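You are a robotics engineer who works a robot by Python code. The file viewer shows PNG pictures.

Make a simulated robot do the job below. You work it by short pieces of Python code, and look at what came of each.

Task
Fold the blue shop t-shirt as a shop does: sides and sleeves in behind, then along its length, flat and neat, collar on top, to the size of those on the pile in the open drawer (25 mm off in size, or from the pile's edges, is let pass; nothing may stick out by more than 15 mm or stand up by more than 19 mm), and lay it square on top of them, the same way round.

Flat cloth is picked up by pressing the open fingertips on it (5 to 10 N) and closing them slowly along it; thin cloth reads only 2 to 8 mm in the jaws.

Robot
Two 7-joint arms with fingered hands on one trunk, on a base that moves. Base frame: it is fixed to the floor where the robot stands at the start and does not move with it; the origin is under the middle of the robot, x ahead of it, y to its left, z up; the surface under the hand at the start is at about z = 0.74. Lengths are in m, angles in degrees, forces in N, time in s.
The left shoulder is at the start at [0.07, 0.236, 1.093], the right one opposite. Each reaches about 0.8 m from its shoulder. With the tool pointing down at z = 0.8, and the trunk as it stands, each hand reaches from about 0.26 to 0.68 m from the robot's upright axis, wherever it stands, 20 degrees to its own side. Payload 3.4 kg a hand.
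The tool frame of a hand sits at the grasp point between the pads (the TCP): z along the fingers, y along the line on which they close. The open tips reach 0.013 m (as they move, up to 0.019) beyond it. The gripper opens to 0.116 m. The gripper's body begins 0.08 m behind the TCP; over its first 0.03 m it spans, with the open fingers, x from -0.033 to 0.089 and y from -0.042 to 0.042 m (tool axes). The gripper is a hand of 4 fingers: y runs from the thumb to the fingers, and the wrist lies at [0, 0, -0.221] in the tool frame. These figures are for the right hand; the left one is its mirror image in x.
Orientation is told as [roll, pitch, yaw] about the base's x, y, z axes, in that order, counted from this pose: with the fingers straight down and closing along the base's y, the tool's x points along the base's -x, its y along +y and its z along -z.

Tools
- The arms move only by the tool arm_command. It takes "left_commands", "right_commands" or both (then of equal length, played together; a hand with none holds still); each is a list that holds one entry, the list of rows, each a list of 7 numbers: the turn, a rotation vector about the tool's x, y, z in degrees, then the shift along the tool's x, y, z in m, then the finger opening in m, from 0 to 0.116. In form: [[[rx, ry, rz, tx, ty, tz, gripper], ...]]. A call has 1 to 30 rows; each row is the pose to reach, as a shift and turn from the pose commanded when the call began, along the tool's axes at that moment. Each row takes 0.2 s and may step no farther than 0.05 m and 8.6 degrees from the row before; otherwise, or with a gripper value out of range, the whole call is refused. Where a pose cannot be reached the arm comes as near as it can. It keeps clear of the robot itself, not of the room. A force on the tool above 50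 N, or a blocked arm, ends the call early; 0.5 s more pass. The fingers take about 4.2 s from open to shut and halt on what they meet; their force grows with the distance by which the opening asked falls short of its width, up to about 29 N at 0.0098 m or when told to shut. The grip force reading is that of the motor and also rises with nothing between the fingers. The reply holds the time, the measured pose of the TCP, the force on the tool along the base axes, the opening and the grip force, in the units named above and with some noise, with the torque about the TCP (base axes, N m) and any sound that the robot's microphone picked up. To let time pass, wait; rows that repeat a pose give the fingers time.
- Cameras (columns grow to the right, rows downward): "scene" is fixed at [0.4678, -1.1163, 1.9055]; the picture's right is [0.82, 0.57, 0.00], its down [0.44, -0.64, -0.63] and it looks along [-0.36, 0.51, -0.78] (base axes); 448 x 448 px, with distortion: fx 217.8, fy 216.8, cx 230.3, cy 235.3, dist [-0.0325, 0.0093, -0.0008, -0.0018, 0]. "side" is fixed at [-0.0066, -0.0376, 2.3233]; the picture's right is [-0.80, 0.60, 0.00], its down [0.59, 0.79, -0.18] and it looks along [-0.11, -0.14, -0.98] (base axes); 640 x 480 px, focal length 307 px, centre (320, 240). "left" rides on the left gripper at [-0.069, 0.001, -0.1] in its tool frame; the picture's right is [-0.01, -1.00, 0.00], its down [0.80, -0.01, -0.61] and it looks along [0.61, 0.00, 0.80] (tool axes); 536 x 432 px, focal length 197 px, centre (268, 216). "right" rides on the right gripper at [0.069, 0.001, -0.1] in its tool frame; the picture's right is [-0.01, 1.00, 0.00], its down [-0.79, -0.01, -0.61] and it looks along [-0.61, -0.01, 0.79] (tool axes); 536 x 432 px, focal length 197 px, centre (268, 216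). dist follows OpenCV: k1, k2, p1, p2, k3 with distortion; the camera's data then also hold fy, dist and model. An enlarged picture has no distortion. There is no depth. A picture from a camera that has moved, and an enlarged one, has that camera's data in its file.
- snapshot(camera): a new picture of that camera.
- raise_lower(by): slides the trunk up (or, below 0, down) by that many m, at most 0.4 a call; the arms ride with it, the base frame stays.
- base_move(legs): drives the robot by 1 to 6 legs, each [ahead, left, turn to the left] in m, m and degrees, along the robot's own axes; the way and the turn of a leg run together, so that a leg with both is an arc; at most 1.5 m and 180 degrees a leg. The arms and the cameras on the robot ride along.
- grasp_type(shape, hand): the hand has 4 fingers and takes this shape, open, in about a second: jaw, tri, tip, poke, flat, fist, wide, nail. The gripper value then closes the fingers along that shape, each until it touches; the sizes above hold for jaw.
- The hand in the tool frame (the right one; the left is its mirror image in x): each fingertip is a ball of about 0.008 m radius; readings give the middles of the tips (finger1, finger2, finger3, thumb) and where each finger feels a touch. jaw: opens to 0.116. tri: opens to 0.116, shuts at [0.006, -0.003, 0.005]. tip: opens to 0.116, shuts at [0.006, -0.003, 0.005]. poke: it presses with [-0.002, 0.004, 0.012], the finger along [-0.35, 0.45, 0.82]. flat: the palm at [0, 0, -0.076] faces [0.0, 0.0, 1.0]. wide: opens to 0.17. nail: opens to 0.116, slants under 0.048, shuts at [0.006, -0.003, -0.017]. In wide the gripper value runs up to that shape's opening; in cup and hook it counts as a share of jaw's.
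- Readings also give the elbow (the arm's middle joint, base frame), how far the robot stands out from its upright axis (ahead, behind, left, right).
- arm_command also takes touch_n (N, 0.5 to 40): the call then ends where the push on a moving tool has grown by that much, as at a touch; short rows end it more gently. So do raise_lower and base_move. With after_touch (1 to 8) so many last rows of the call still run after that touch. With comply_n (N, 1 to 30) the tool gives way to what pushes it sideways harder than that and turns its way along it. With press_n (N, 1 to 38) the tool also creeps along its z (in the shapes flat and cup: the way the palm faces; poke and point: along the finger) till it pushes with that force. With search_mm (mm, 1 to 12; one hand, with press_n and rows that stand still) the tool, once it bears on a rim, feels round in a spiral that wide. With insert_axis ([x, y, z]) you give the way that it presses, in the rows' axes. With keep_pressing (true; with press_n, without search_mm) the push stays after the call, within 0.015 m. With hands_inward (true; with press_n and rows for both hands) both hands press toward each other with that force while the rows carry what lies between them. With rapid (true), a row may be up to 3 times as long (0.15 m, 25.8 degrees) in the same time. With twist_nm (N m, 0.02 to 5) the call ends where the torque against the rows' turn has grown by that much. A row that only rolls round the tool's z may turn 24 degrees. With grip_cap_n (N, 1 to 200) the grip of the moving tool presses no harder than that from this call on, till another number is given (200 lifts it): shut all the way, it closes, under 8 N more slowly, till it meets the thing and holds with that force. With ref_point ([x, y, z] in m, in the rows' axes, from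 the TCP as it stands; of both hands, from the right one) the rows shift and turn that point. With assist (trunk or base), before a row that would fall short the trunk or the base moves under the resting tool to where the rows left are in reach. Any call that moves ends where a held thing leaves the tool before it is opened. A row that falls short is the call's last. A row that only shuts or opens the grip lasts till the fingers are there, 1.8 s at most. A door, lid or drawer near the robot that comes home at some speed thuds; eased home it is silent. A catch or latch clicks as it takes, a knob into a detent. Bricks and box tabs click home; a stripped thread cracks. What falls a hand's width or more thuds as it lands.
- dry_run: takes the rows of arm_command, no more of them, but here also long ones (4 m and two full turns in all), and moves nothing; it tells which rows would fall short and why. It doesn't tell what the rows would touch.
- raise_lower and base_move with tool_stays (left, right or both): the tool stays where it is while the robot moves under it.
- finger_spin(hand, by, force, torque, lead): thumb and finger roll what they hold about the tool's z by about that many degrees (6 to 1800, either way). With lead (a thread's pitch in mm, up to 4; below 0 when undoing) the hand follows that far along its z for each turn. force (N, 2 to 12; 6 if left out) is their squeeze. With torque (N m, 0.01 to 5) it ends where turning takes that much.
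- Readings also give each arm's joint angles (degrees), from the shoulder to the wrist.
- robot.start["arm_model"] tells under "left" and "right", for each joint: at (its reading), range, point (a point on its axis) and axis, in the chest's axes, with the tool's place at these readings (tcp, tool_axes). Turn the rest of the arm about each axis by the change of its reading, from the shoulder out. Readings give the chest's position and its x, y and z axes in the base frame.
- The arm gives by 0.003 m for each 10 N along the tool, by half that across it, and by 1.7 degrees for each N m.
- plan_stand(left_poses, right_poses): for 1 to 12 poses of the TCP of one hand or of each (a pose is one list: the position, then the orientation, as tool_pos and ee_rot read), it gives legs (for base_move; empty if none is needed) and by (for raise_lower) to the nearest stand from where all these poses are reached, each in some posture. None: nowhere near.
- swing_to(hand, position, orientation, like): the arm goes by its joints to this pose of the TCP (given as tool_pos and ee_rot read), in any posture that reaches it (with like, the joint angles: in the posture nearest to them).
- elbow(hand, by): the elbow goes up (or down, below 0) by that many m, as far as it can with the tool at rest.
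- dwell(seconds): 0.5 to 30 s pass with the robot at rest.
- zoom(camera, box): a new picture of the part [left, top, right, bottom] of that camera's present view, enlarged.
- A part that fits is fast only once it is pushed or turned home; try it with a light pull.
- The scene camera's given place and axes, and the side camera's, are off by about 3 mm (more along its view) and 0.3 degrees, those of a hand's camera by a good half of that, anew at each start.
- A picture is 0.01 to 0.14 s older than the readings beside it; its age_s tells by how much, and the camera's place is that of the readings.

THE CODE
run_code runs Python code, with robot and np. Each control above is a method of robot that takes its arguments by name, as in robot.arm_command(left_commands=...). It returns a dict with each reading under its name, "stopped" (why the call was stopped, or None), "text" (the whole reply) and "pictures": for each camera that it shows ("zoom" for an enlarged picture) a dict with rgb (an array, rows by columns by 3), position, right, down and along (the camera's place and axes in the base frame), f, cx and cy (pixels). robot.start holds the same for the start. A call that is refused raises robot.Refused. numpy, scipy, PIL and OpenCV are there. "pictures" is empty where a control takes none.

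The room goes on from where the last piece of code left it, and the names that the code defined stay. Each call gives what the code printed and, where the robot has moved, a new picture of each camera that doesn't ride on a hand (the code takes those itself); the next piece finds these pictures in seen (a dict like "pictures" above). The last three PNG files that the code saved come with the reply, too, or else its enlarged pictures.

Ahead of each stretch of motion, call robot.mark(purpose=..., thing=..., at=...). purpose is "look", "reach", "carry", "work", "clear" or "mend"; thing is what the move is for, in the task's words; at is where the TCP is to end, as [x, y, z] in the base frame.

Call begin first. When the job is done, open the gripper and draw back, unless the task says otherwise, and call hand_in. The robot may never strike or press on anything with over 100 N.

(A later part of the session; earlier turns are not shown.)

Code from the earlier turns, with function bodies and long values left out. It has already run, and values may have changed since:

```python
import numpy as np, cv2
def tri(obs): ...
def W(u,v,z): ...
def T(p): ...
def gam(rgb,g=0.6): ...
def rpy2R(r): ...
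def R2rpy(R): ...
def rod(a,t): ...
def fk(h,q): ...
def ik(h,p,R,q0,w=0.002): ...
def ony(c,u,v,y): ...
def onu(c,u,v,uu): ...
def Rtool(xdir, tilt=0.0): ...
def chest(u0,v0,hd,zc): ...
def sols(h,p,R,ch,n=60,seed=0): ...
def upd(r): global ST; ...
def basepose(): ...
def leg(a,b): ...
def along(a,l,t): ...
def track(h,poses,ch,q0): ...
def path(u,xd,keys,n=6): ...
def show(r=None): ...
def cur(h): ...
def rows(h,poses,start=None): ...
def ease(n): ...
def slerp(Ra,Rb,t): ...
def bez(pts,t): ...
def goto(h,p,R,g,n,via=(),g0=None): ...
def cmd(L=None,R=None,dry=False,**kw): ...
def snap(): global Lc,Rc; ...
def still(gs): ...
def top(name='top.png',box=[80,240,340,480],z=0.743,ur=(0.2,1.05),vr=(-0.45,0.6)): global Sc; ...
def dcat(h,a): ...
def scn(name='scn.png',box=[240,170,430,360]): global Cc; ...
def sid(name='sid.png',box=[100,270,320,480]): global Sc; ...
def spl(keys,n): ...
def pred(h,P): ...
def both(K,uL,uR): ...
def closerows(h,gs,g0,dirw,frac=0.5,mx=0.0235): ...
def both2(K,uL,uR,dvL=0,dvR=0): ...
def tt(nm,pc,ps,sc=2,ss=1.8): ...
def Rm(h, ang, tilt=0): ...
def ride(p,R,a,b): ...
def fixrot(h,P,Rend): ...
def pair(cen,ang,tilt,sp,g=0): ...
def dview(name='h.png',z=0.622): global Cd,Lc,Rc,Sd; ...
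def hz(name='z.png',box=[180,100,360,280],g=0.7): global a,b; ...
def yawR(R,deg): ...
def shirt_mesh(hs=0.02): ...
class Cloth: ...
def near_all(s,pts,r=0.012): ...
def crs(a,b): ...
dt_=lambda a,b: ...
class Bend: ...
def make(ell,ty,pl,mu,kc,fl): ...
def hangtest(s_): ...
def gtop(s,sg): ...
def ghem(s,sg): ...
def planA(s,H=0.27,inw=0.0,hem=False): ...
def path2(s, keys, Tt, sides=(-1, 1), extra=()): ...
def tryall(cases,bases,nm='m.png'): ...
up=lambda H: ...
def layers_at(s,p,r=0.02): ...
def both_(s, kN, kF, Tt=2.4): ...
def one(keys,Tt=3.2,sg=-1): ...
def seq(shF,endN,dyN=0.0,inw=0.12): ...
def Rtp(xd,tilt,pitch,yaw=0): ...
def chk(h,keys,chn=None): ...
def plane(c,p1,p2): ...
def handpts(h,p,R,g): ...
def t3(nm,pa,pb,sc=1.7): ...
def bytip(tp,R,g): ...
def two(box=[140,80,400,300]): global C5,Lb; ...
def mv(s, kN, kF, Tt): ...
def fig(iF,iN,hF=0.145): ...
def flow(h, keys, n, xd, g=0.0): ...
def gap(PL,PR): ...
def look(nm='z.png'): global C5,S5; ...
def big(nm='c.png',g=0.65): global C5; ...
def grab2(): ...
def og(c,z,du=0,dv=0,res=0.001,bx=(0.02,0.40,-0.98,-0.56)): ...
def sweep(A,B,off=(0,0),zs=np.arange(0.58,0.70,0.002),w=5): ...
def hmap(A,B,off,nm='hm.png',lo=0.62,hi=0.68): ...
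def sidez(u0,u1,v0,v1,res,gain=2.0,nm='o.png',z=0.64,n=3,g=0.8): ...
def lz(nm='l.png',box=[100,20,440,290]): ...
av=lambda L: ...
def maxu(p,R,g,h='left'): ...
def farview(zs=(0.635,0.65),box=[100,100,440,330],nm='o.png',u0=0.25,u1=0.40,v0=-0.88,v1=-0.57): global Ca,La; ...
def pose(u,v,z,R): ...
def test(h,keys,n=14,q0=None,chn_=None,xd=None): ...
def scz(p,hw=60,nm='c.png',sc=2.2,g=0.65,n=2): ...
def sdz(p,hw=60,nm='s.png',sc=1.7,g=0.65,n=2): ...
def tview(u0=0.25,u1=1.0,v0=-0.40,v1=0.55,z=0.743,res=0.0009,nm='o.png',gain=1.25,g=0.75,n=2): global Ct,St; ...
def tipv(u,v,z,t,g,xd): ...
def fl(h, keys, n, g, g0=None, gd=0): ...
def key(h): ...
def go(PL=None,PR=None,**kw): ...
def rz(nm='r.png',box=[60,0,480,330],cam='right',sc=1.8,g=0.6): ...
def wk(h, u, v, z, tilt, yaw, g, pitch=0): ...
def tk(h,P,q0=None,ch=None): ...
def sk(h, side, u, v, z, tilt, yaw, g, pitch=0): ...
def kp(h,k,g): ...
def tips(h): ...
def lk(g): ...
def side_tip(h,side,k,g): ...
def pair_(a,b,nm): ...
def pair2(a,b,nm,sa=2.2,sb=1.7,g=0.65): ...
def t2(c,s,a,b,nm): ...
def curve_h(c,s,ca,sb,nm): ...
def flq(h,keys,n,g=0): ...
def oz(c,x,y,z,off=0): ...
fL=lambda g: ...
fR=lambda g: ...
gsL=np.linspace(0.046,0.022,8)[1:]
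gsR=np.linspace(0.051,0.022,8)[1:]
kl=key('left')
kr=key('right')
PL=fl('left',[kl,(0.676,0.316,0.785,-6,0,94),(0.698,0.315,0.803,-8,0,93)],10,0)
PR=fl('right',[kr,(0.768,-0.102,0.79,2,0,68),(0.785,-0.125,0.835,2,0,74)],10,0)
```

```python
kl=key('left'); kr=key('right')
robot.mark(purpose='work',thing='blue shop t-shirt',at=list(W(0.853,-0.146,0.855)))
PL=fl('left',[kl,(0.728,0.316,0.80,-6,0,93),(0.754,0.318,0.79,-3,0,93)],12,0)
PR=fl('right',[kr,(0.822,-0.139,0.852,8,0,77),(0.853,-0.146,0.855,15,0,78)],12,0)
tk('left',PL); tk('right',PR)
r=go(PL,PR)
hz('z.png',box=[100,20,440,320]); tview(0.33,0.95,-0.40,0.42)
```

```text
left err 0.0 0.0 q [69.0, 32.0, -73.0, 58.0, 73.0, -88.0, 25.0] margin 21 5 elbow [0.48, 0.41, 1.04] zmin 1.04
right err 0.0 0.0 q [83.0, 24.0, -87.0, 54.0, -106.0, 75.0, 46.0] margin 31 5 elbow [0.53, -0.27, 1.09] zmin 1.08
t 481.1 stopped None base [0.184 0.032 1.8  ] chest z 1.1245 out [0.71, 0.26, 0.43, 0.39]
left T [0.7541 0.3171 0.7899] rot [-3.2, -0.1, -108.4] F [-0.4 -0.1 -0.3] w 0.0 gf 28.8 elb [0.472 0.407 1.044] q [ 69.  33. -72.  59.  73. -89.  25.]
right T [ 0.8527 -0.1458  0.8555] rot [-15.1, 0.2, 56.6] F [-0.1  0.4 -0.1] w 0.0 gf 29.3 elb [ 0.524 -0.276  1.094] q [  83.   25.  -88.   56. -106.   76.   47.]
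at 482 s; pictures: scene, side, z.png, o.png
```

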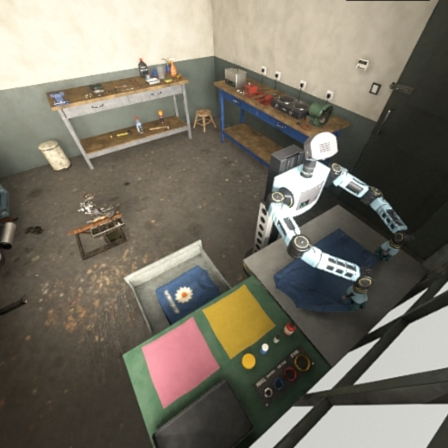

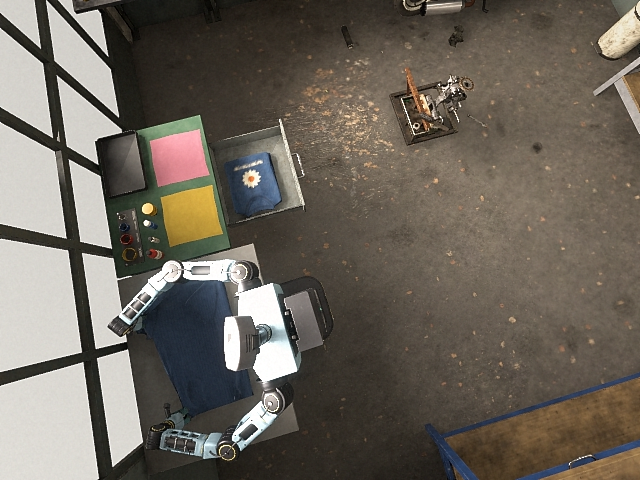

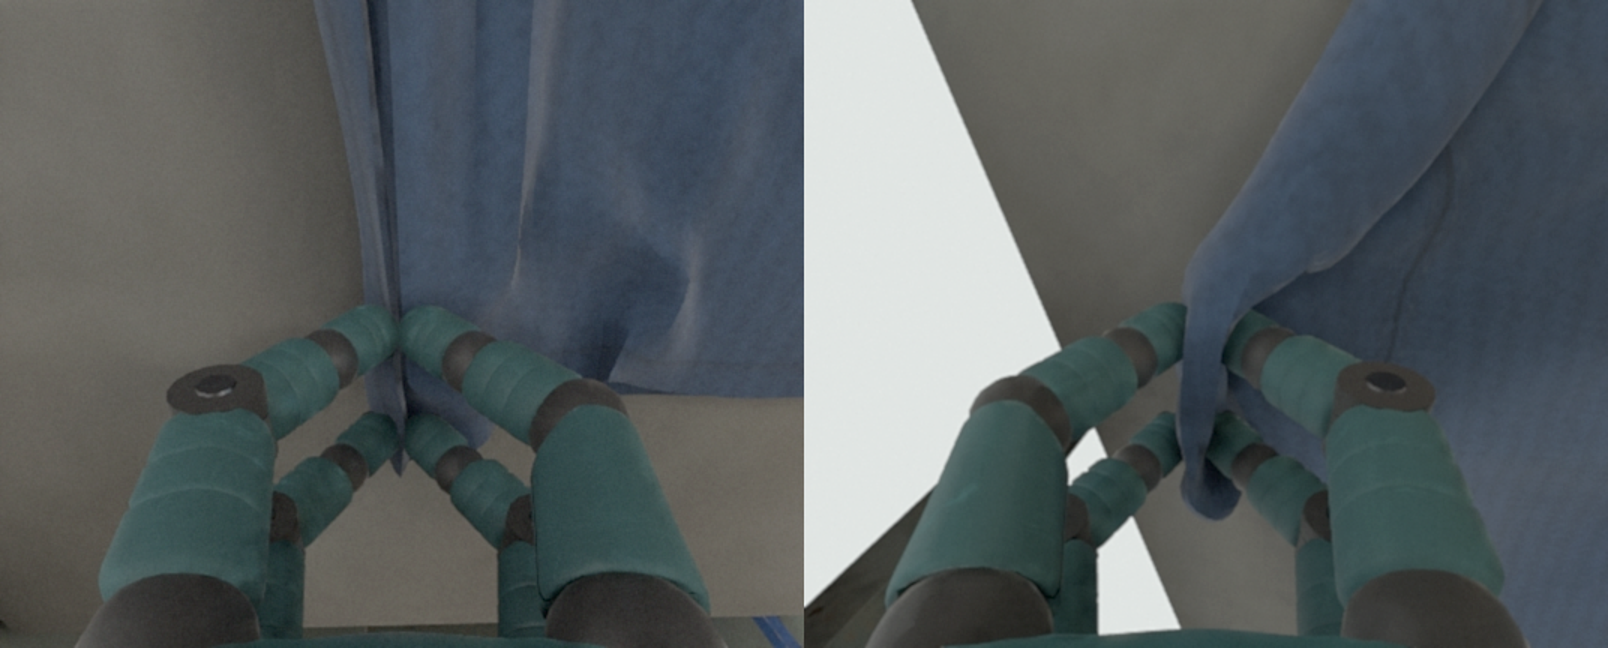

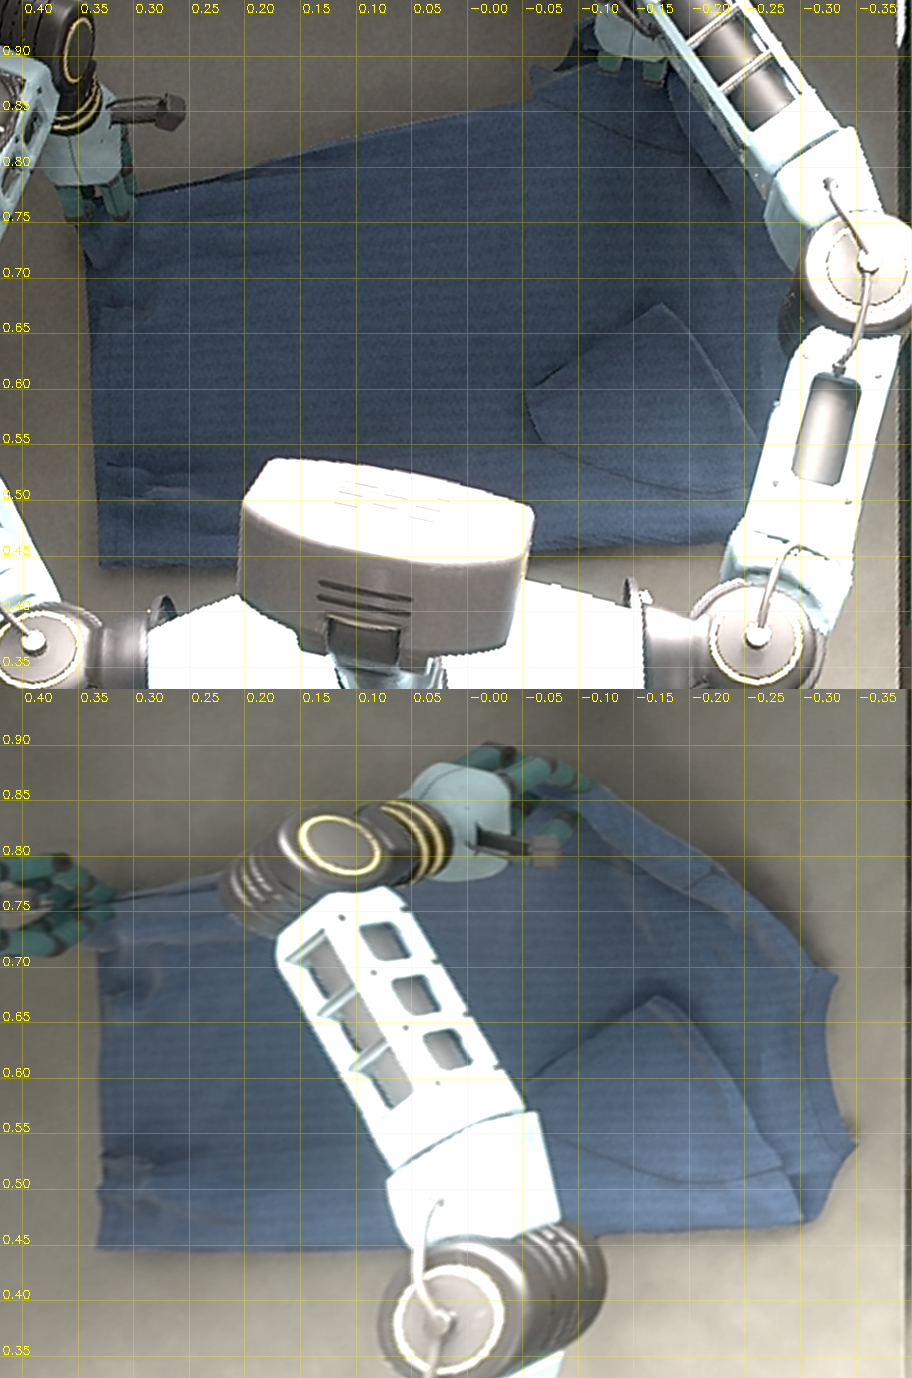

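```python
c=rz('l.png',box=[215,90,415,250],cam='left',sc=2.2,g=0.6)
cC=scz((0.72,0.31,0.76),hw=18,nm='c1.png'); sC=sdz((0.72,0.30,0.76),hw=24,nm='s1.png')
```

```text
at 484 s; pictures: l.png, c1.png, s1.png
```

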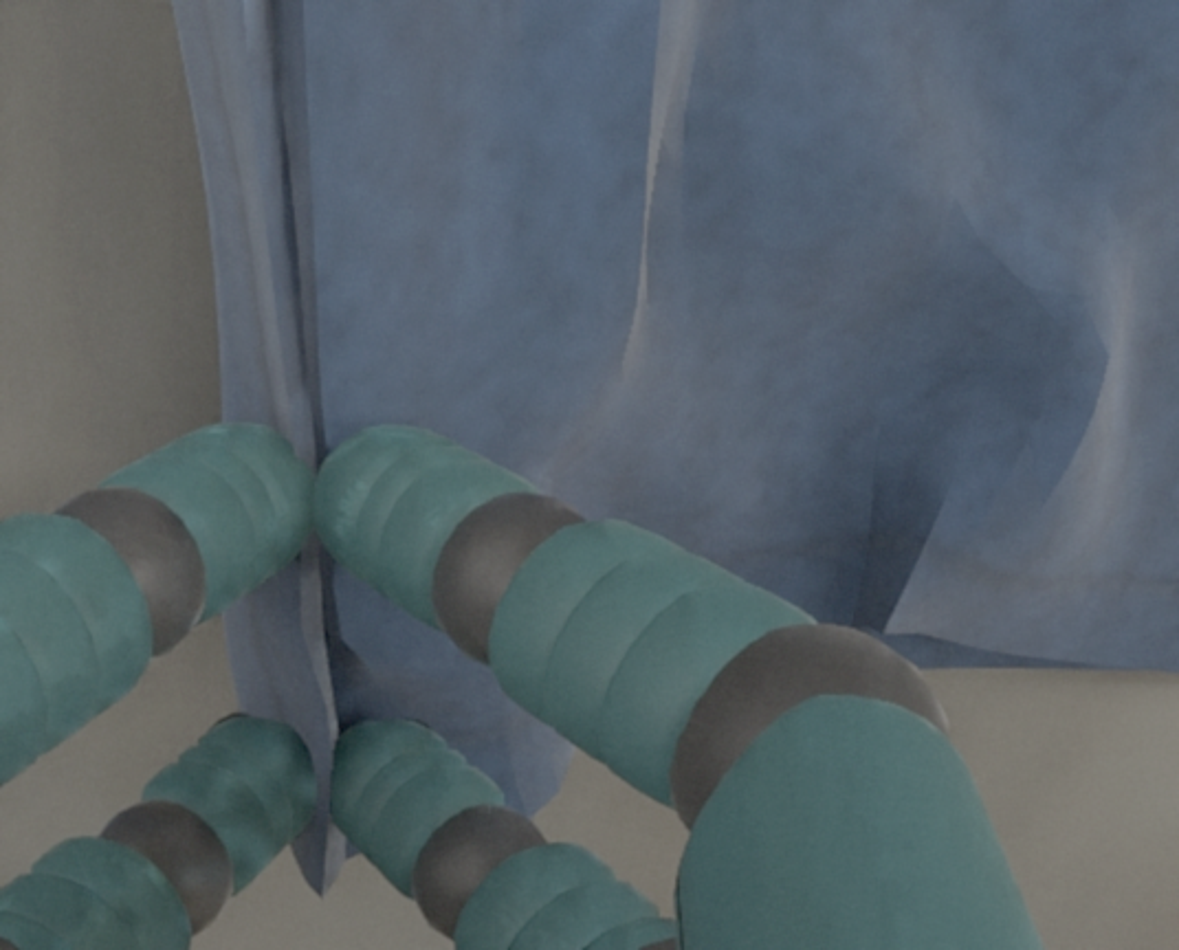

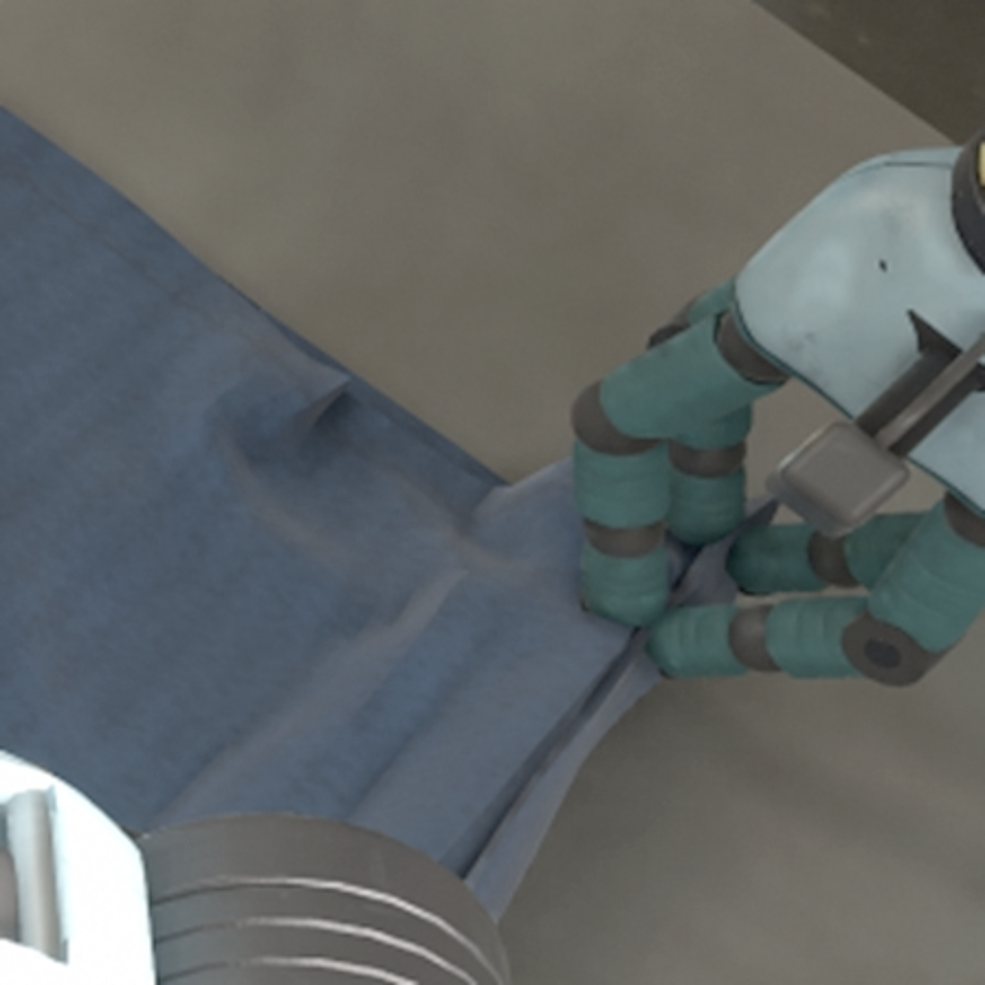

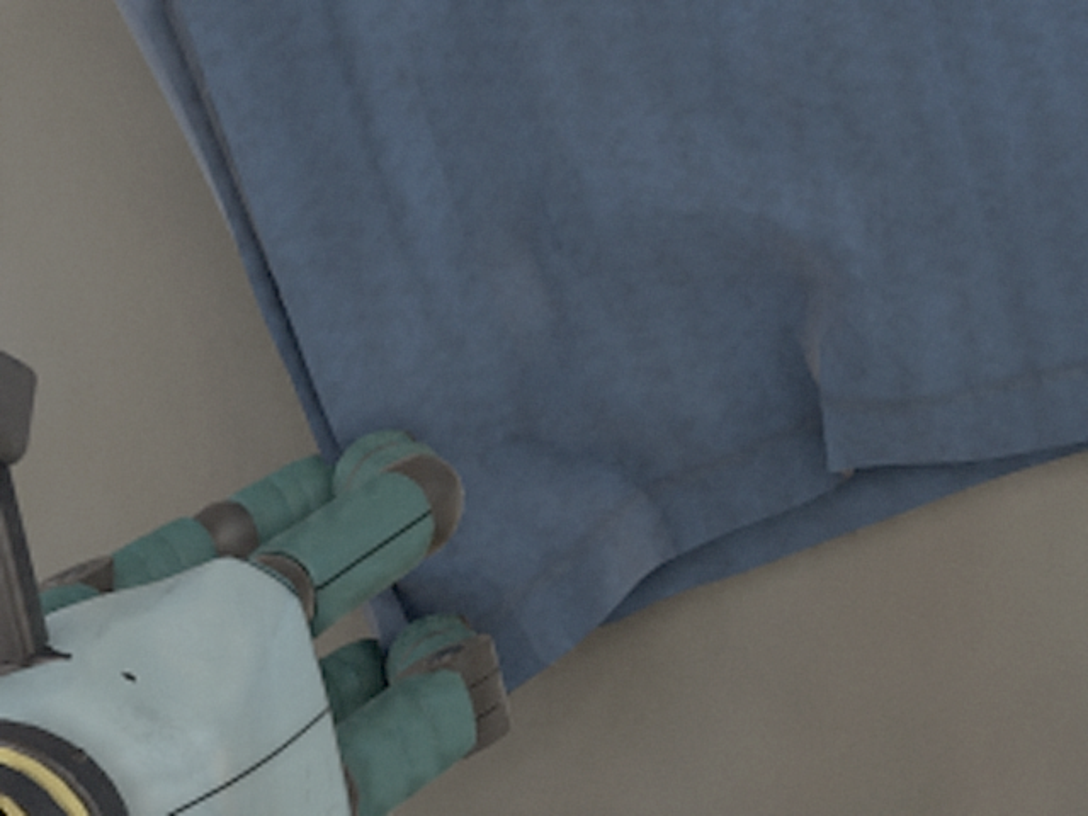

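```python
robot.mark(purpose='mend',thing='blue shop t-shirt',at=list(W(0.79,0.32,0.775)))
kl=key('left')
P1=fl('left',[kl,(0.756,0.3175,0.786,14,0,93),(0.761,0.318,0.771,24,0,93)],8,0)
a_=side_tip('left',1,(0.761,0.318,0.771,24,0,93),0.002); print(a_)
gs=[0.008,0.015,0.021,0.027,0.033,0.039,0.045,0.050]
P2=[kp('left',sk('left',1,a_[0]-0.012*(i+1)/8,a_[1],a_[2]+0.004*(i+1)/8,24-10*(i+1)/8,93,g),g) for i,g in enumerate(gs)]
tk('left',P1+P2)
r=go(P1+P2,None)
c=rz('l.png',box=[140,60,440,290],cam='left',sc=2.0,g=0.6)
cC=scz((0.74,0.30,0.76),hw=20,nm='c1.png'); sC=sdz((0.74,0.29,0.76),hw=28,nm='s1.png')
```

```text
[0.7548 0.3177 0.7628]
left err 0.0 0.0 q [63.0, 41.0, -72.0, 75.0, 63.0, -73.0, 34.0] margin 29 5 elbow [0.45, 0.44, 1.03] zmin 1.02
t 488.2 stopped None base [0.184 0.032 1.8  ] chest z 1.1248 out [0.71, 0.26, 0.47, 0.39]
left T [0.7738 0.3193 0.7798] rot [14.3, 0.1, -108.4] F [-0.3  0.6  0. ] w 0.0495 gf 0.1 elb [0.443 0.445 1.035] q [ 64.  42. -73.  77.  63. -72.  35.]
right T [ 0.8527 -0.1457  0.8556] rot [-15.1, 0.3, 56.6] F [ 0.1 -0.4 -0.3] w 0.0 gf 28.7 elb [ 0.524 -0.276  1.095] q [  83.   25.  -88.   56. -106.   76.   47.]
at 488 s; pictures: scene, side, l.png, c1.png, s1.png
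```

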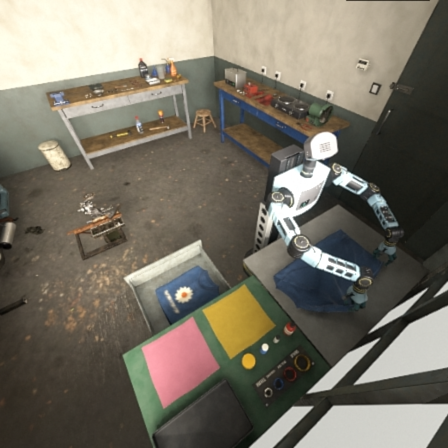

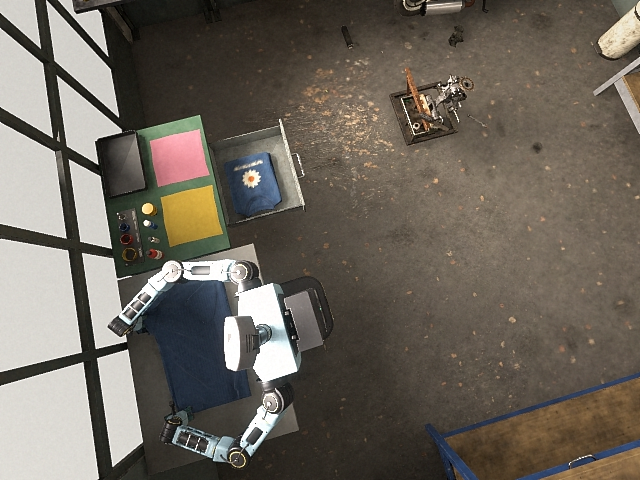

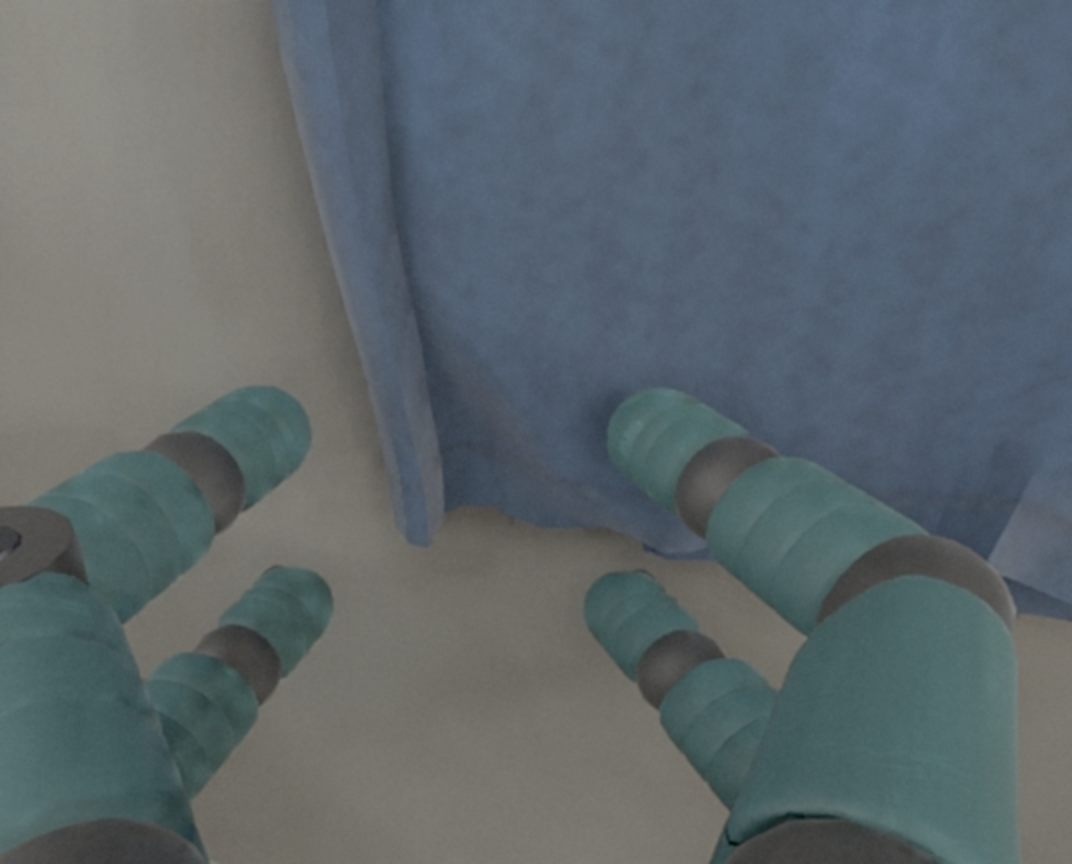

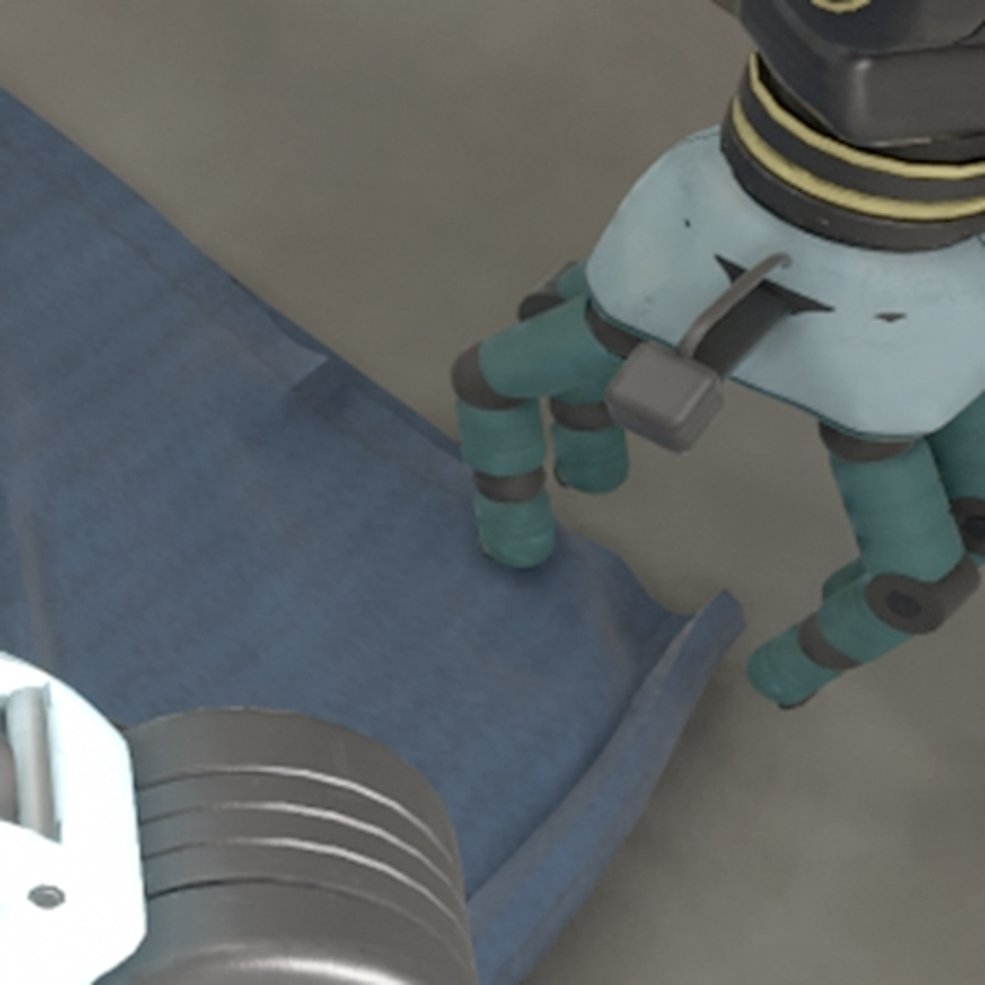

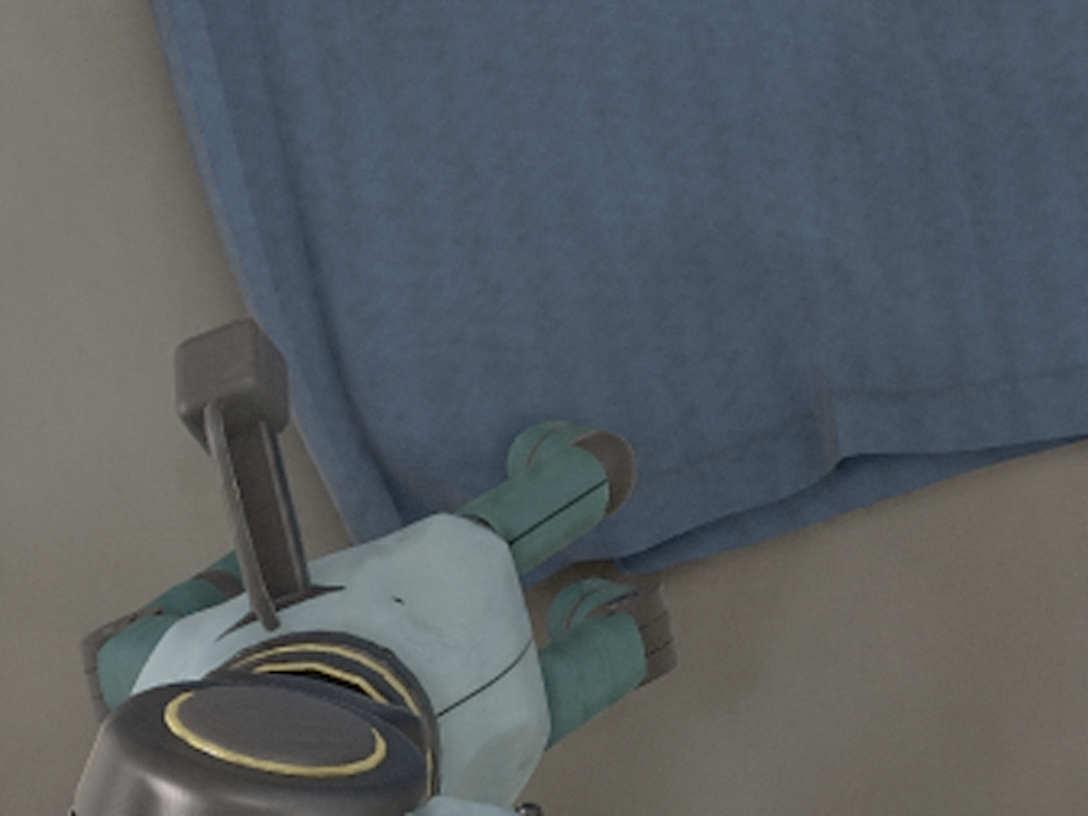

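```python
Lz=rz('l.png',box=[200,110,360,230],cam='left',sc=2.0,g=0.6)
for nm,a_,b_ in (('ridge end',(420,546),(733,595)),('valley',(447,510),(682,617)),('kink',(990,562),(327,355))):
    p,e=tri([(c,a_[0]/2,a_[1]/2),(cC,b_[0]/2.2,b_[1]/2.2)]); print(nm,np.round(T(p),4),np.round(e,4))
tview(0.60,0.90,0.0,0.40,res=0.0005)
```

```text
ridge end [0.7913 0.3516 0.7361] [0.0025 0.0025]
valley [0.7876 0.3489 0.7216] [0.0029 0.0029]
kink [0.6818 0.3194 0.7485] [0.0037 0.0037]
at 488 s; pictures: l.png, o.png
```

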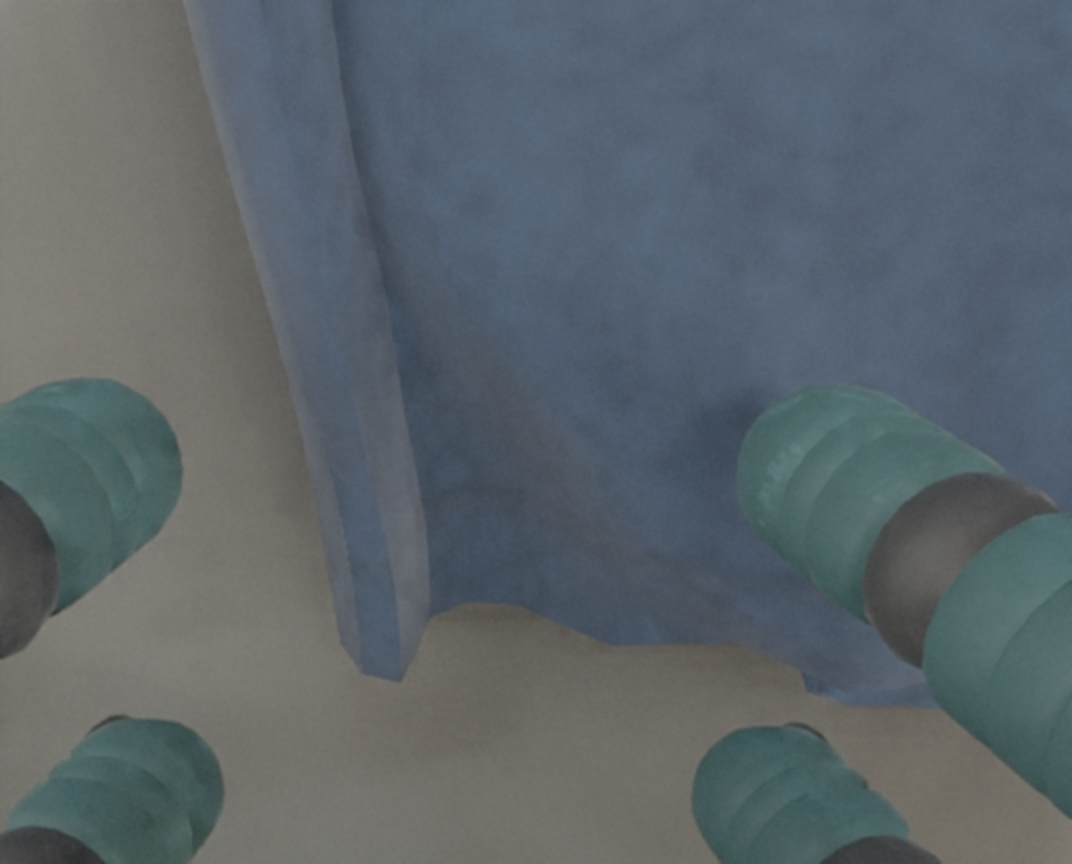

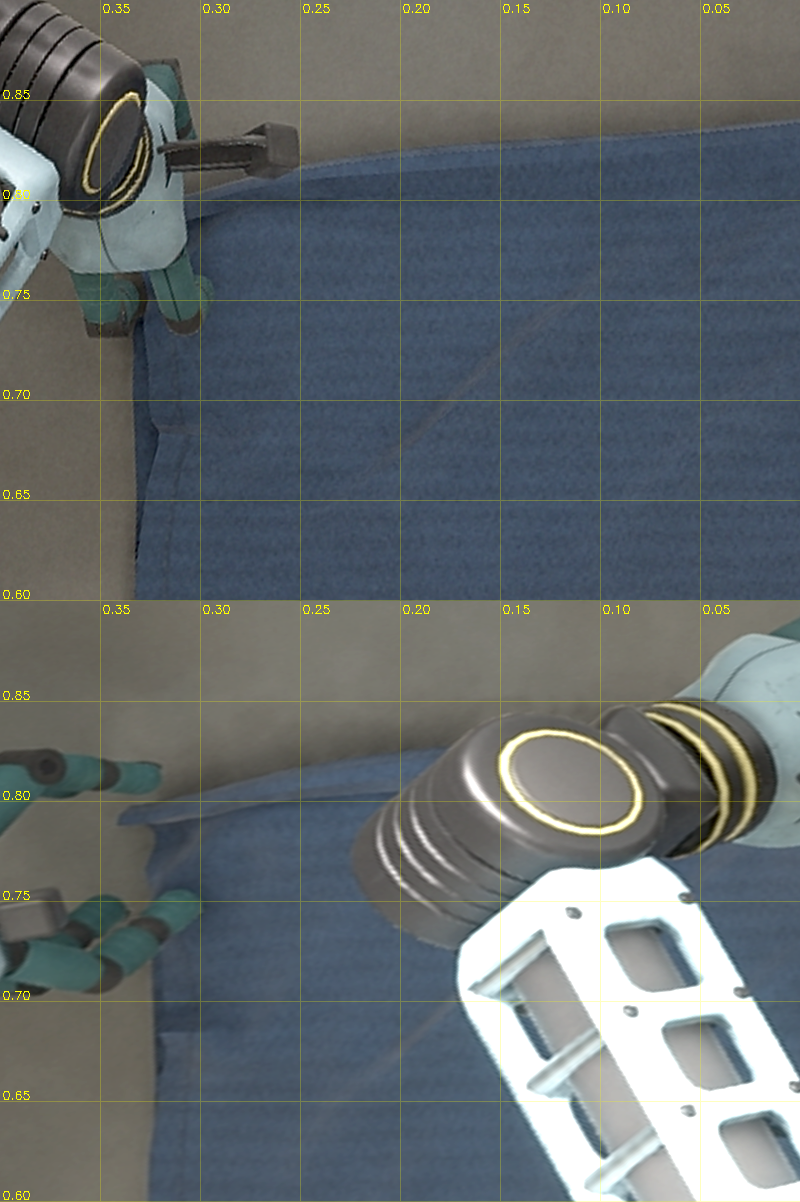

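```python
ks=[key('left')]+[sk('left',1,*q,0.05) for q in ((0.70,0.303,0.773,21,93),(0.660,0.294,0.766,24,93),(0.664,0.293,0.7535,24,93),(0.69,0.293,0.7525,24,93),(0.75,0.292,0.7525,21,95),(0.772,0.290,0.753,10,100),(0.778,0.289,0.7535,-1,103))]
PL=fl('left',ks,24,0.05); tk('left',PL)
r=go(PL,None)
c=rz('l.png',box=[140,60,440,290],cam='left',sc=2.0,g=0.6)
cC=scz((0.76,0.30,0.76),hw=20,nm='c1.png'); tview(0.40,0.95,-0.40,0.42)
```

```text
left err 0.0011 1.3 q [73.0, 6.0, -69.0, 11.0, 68.0, -77.0, 16.0] margin 9 3 elbow [0.51, 0.29, 1.06] zmin 1.02
t 493.8 stopped None base [0.184 0.032 1.8  ] chest z 1.1252 out [0.71, 0.26, 0.31, 0.39]
left T [0.8115 0.2961 0.7579] rot [0.0, -0.1, -98.6] F [-0.3  0.2  0.3] w 0.0505 gf 0.1 elb [0.512 0.29  1.056] q [ 73.   7. -72.  13.  70. -78.  17.]
right T [ 0.8529 -0.1462  0.8555] rot [-15.1, 0.2, 56.6] F [ 0.5 -0.4  0.1] w 0.0 gf 28.8 elb [ 0.524 -0.276  1.095] q [  83.   25.  -88.   56. -106.   76.   47.]
at 494 s; pictures: scene, side, l.png, c1.png, o.png
```

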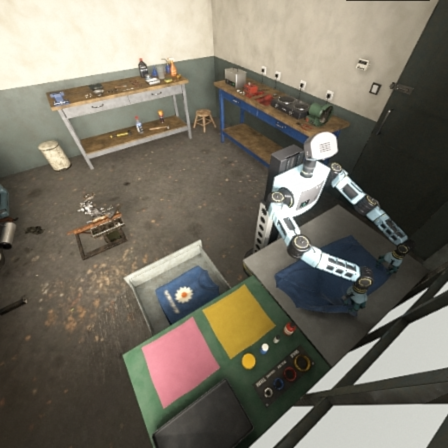

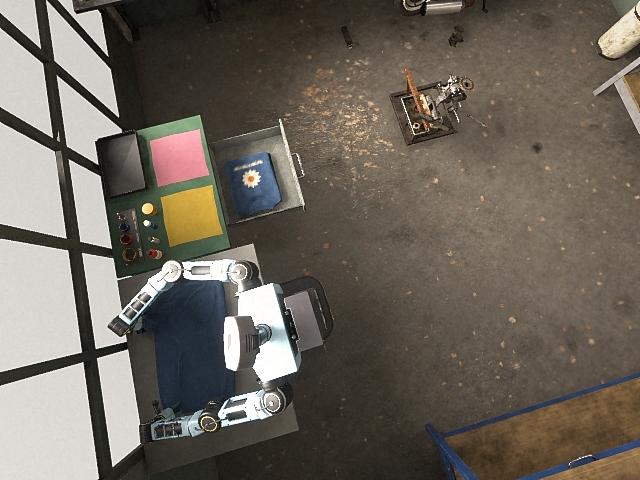

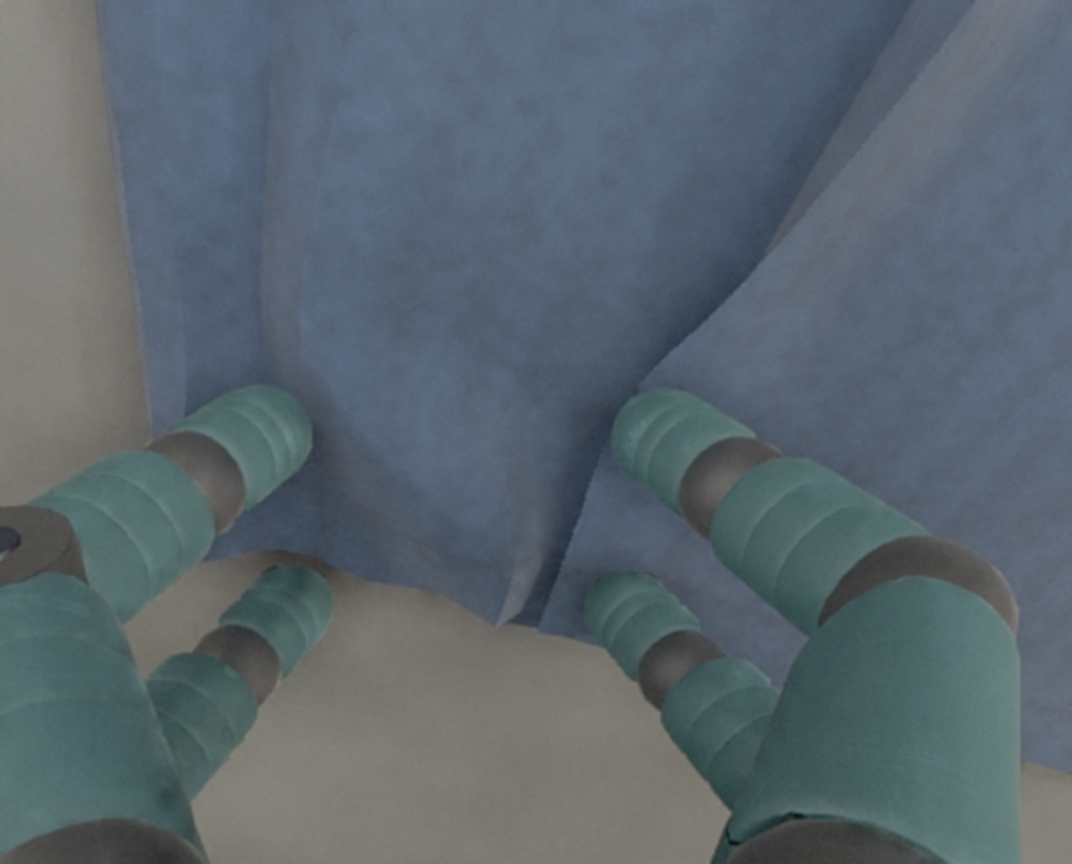

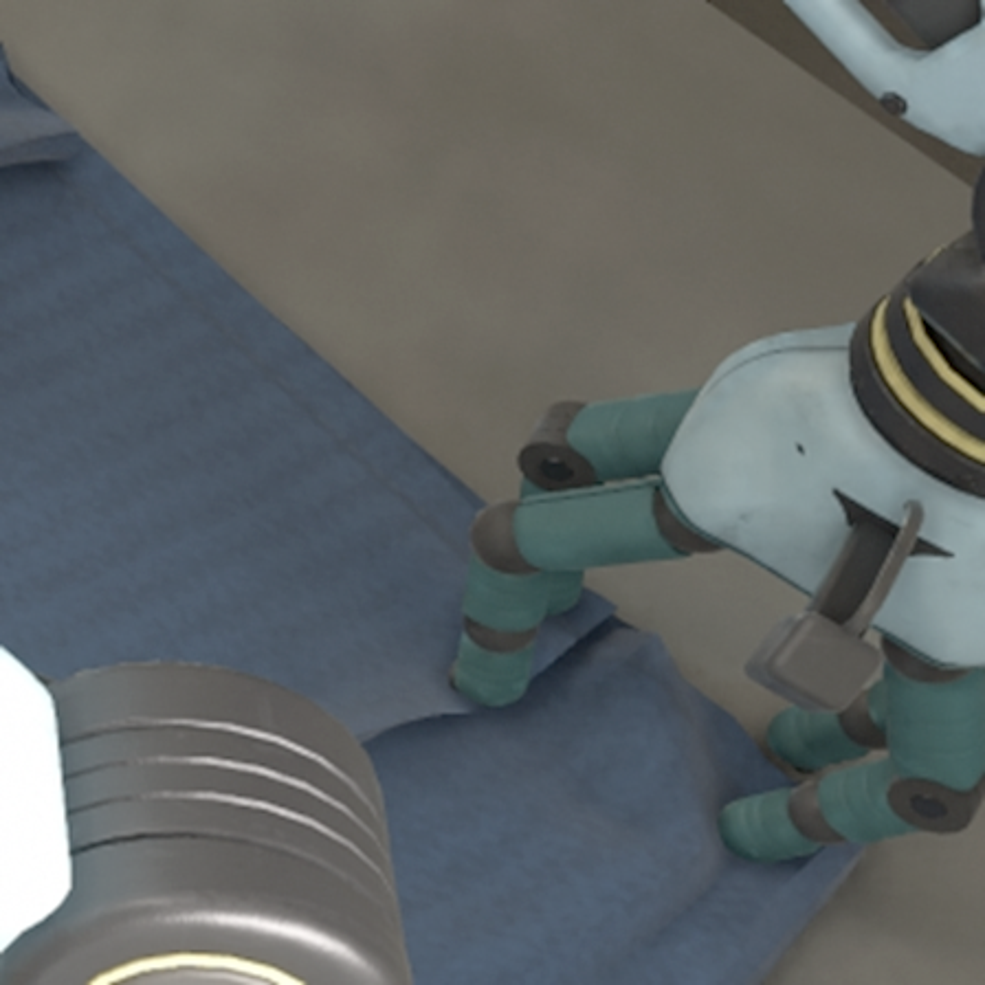

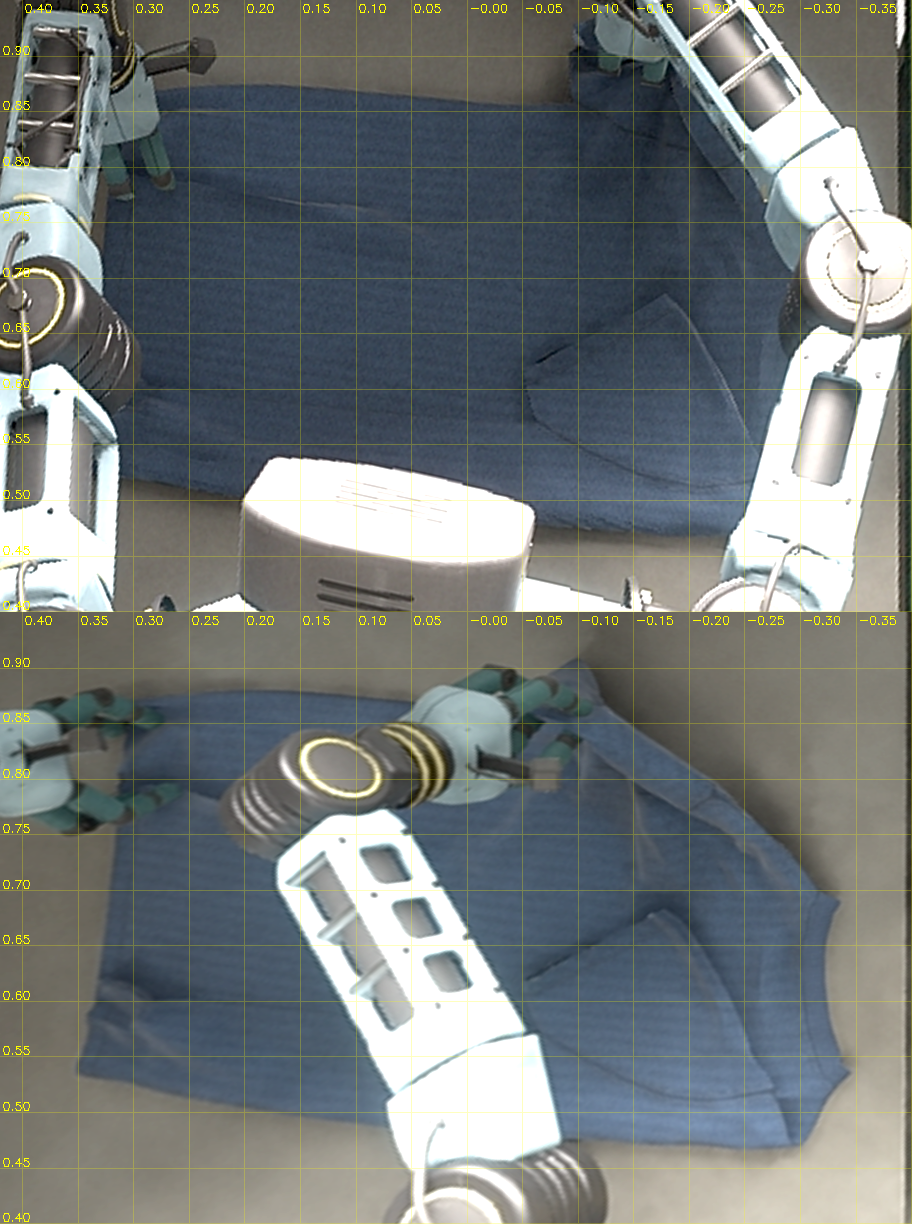

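```python
kl=key('left'); o_=side_tip('left',-1,kl,0.0505); print(o_)
gs=np.linspace(0.05,0.098,11)[1:]
PL=[kp('left',sk('left',-1,o_[0],o_[1],0.7518,-0.3,103-10*(i+1)/10,g),g) for i,g in enumerate(gs)]
k0=sk('left',-1,o_[0],o_[1],0.7518,-0.3,93,0.098); k1=sk('left',-1,o_[0]-0.045,o_[1]+0.004,0.7518,-0.3,91,0.098)
PL=[kp('left',sk('left',-1,o_[0],o_[1],0.7518,-0.3,103,0.05),0.05)]+PL+fl('left',[k0,k1],8,0.098)
tk('left',PL)
robot.mark(purpose='mend',thing='blue shop t-shirt',at=list(W(*k1[:3])))
r=go(PL,None)
c=rz('l.png',box=[110,60,440,290],cam='left',sc=2.0,g=0.6)
cC=scz((0.74,0.28,0.76),hw=24,nm='c1.png'); tview(0.40,0.95,-0.40,0.42)
```

```text
[0.8439 0.3034 0.7529]
left err 0.0009 1.0 q [63.0, 34.0, -71.0, 65.0, 69.0, -84.0, 27.0] margin 9 3 elbow [0.46, 0.41, 1.02] zmin 1.02
t 498.1 stopped None base [0.184 0.032 1.8  ] chest z 1.1229 out [0.71, 0.26, 0.45, 0.39]
left T [0.7395 0.3069 0.7576] rot [-0.1, 0.3, -110.1] F [0.7 0.3 0.1] w 0.097 gf 0.2 elb [0.457 0.421 1.026] q [ 64.  36. -73.  68.  70. -83.  29.]
right T [ 0.8528 -0.1459  0.8556] rot [-15.1, 0.3, 56.6] F [ 0.9 -0.9  0.2] w 0.0 gf 29.3 elb [ 0.524 -0.276  1.093] q [  83.   25.  -87.   56. -106.   76.   47.]
at 498 s; pictures: scene, side, l.png, c1.png, o.png
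```

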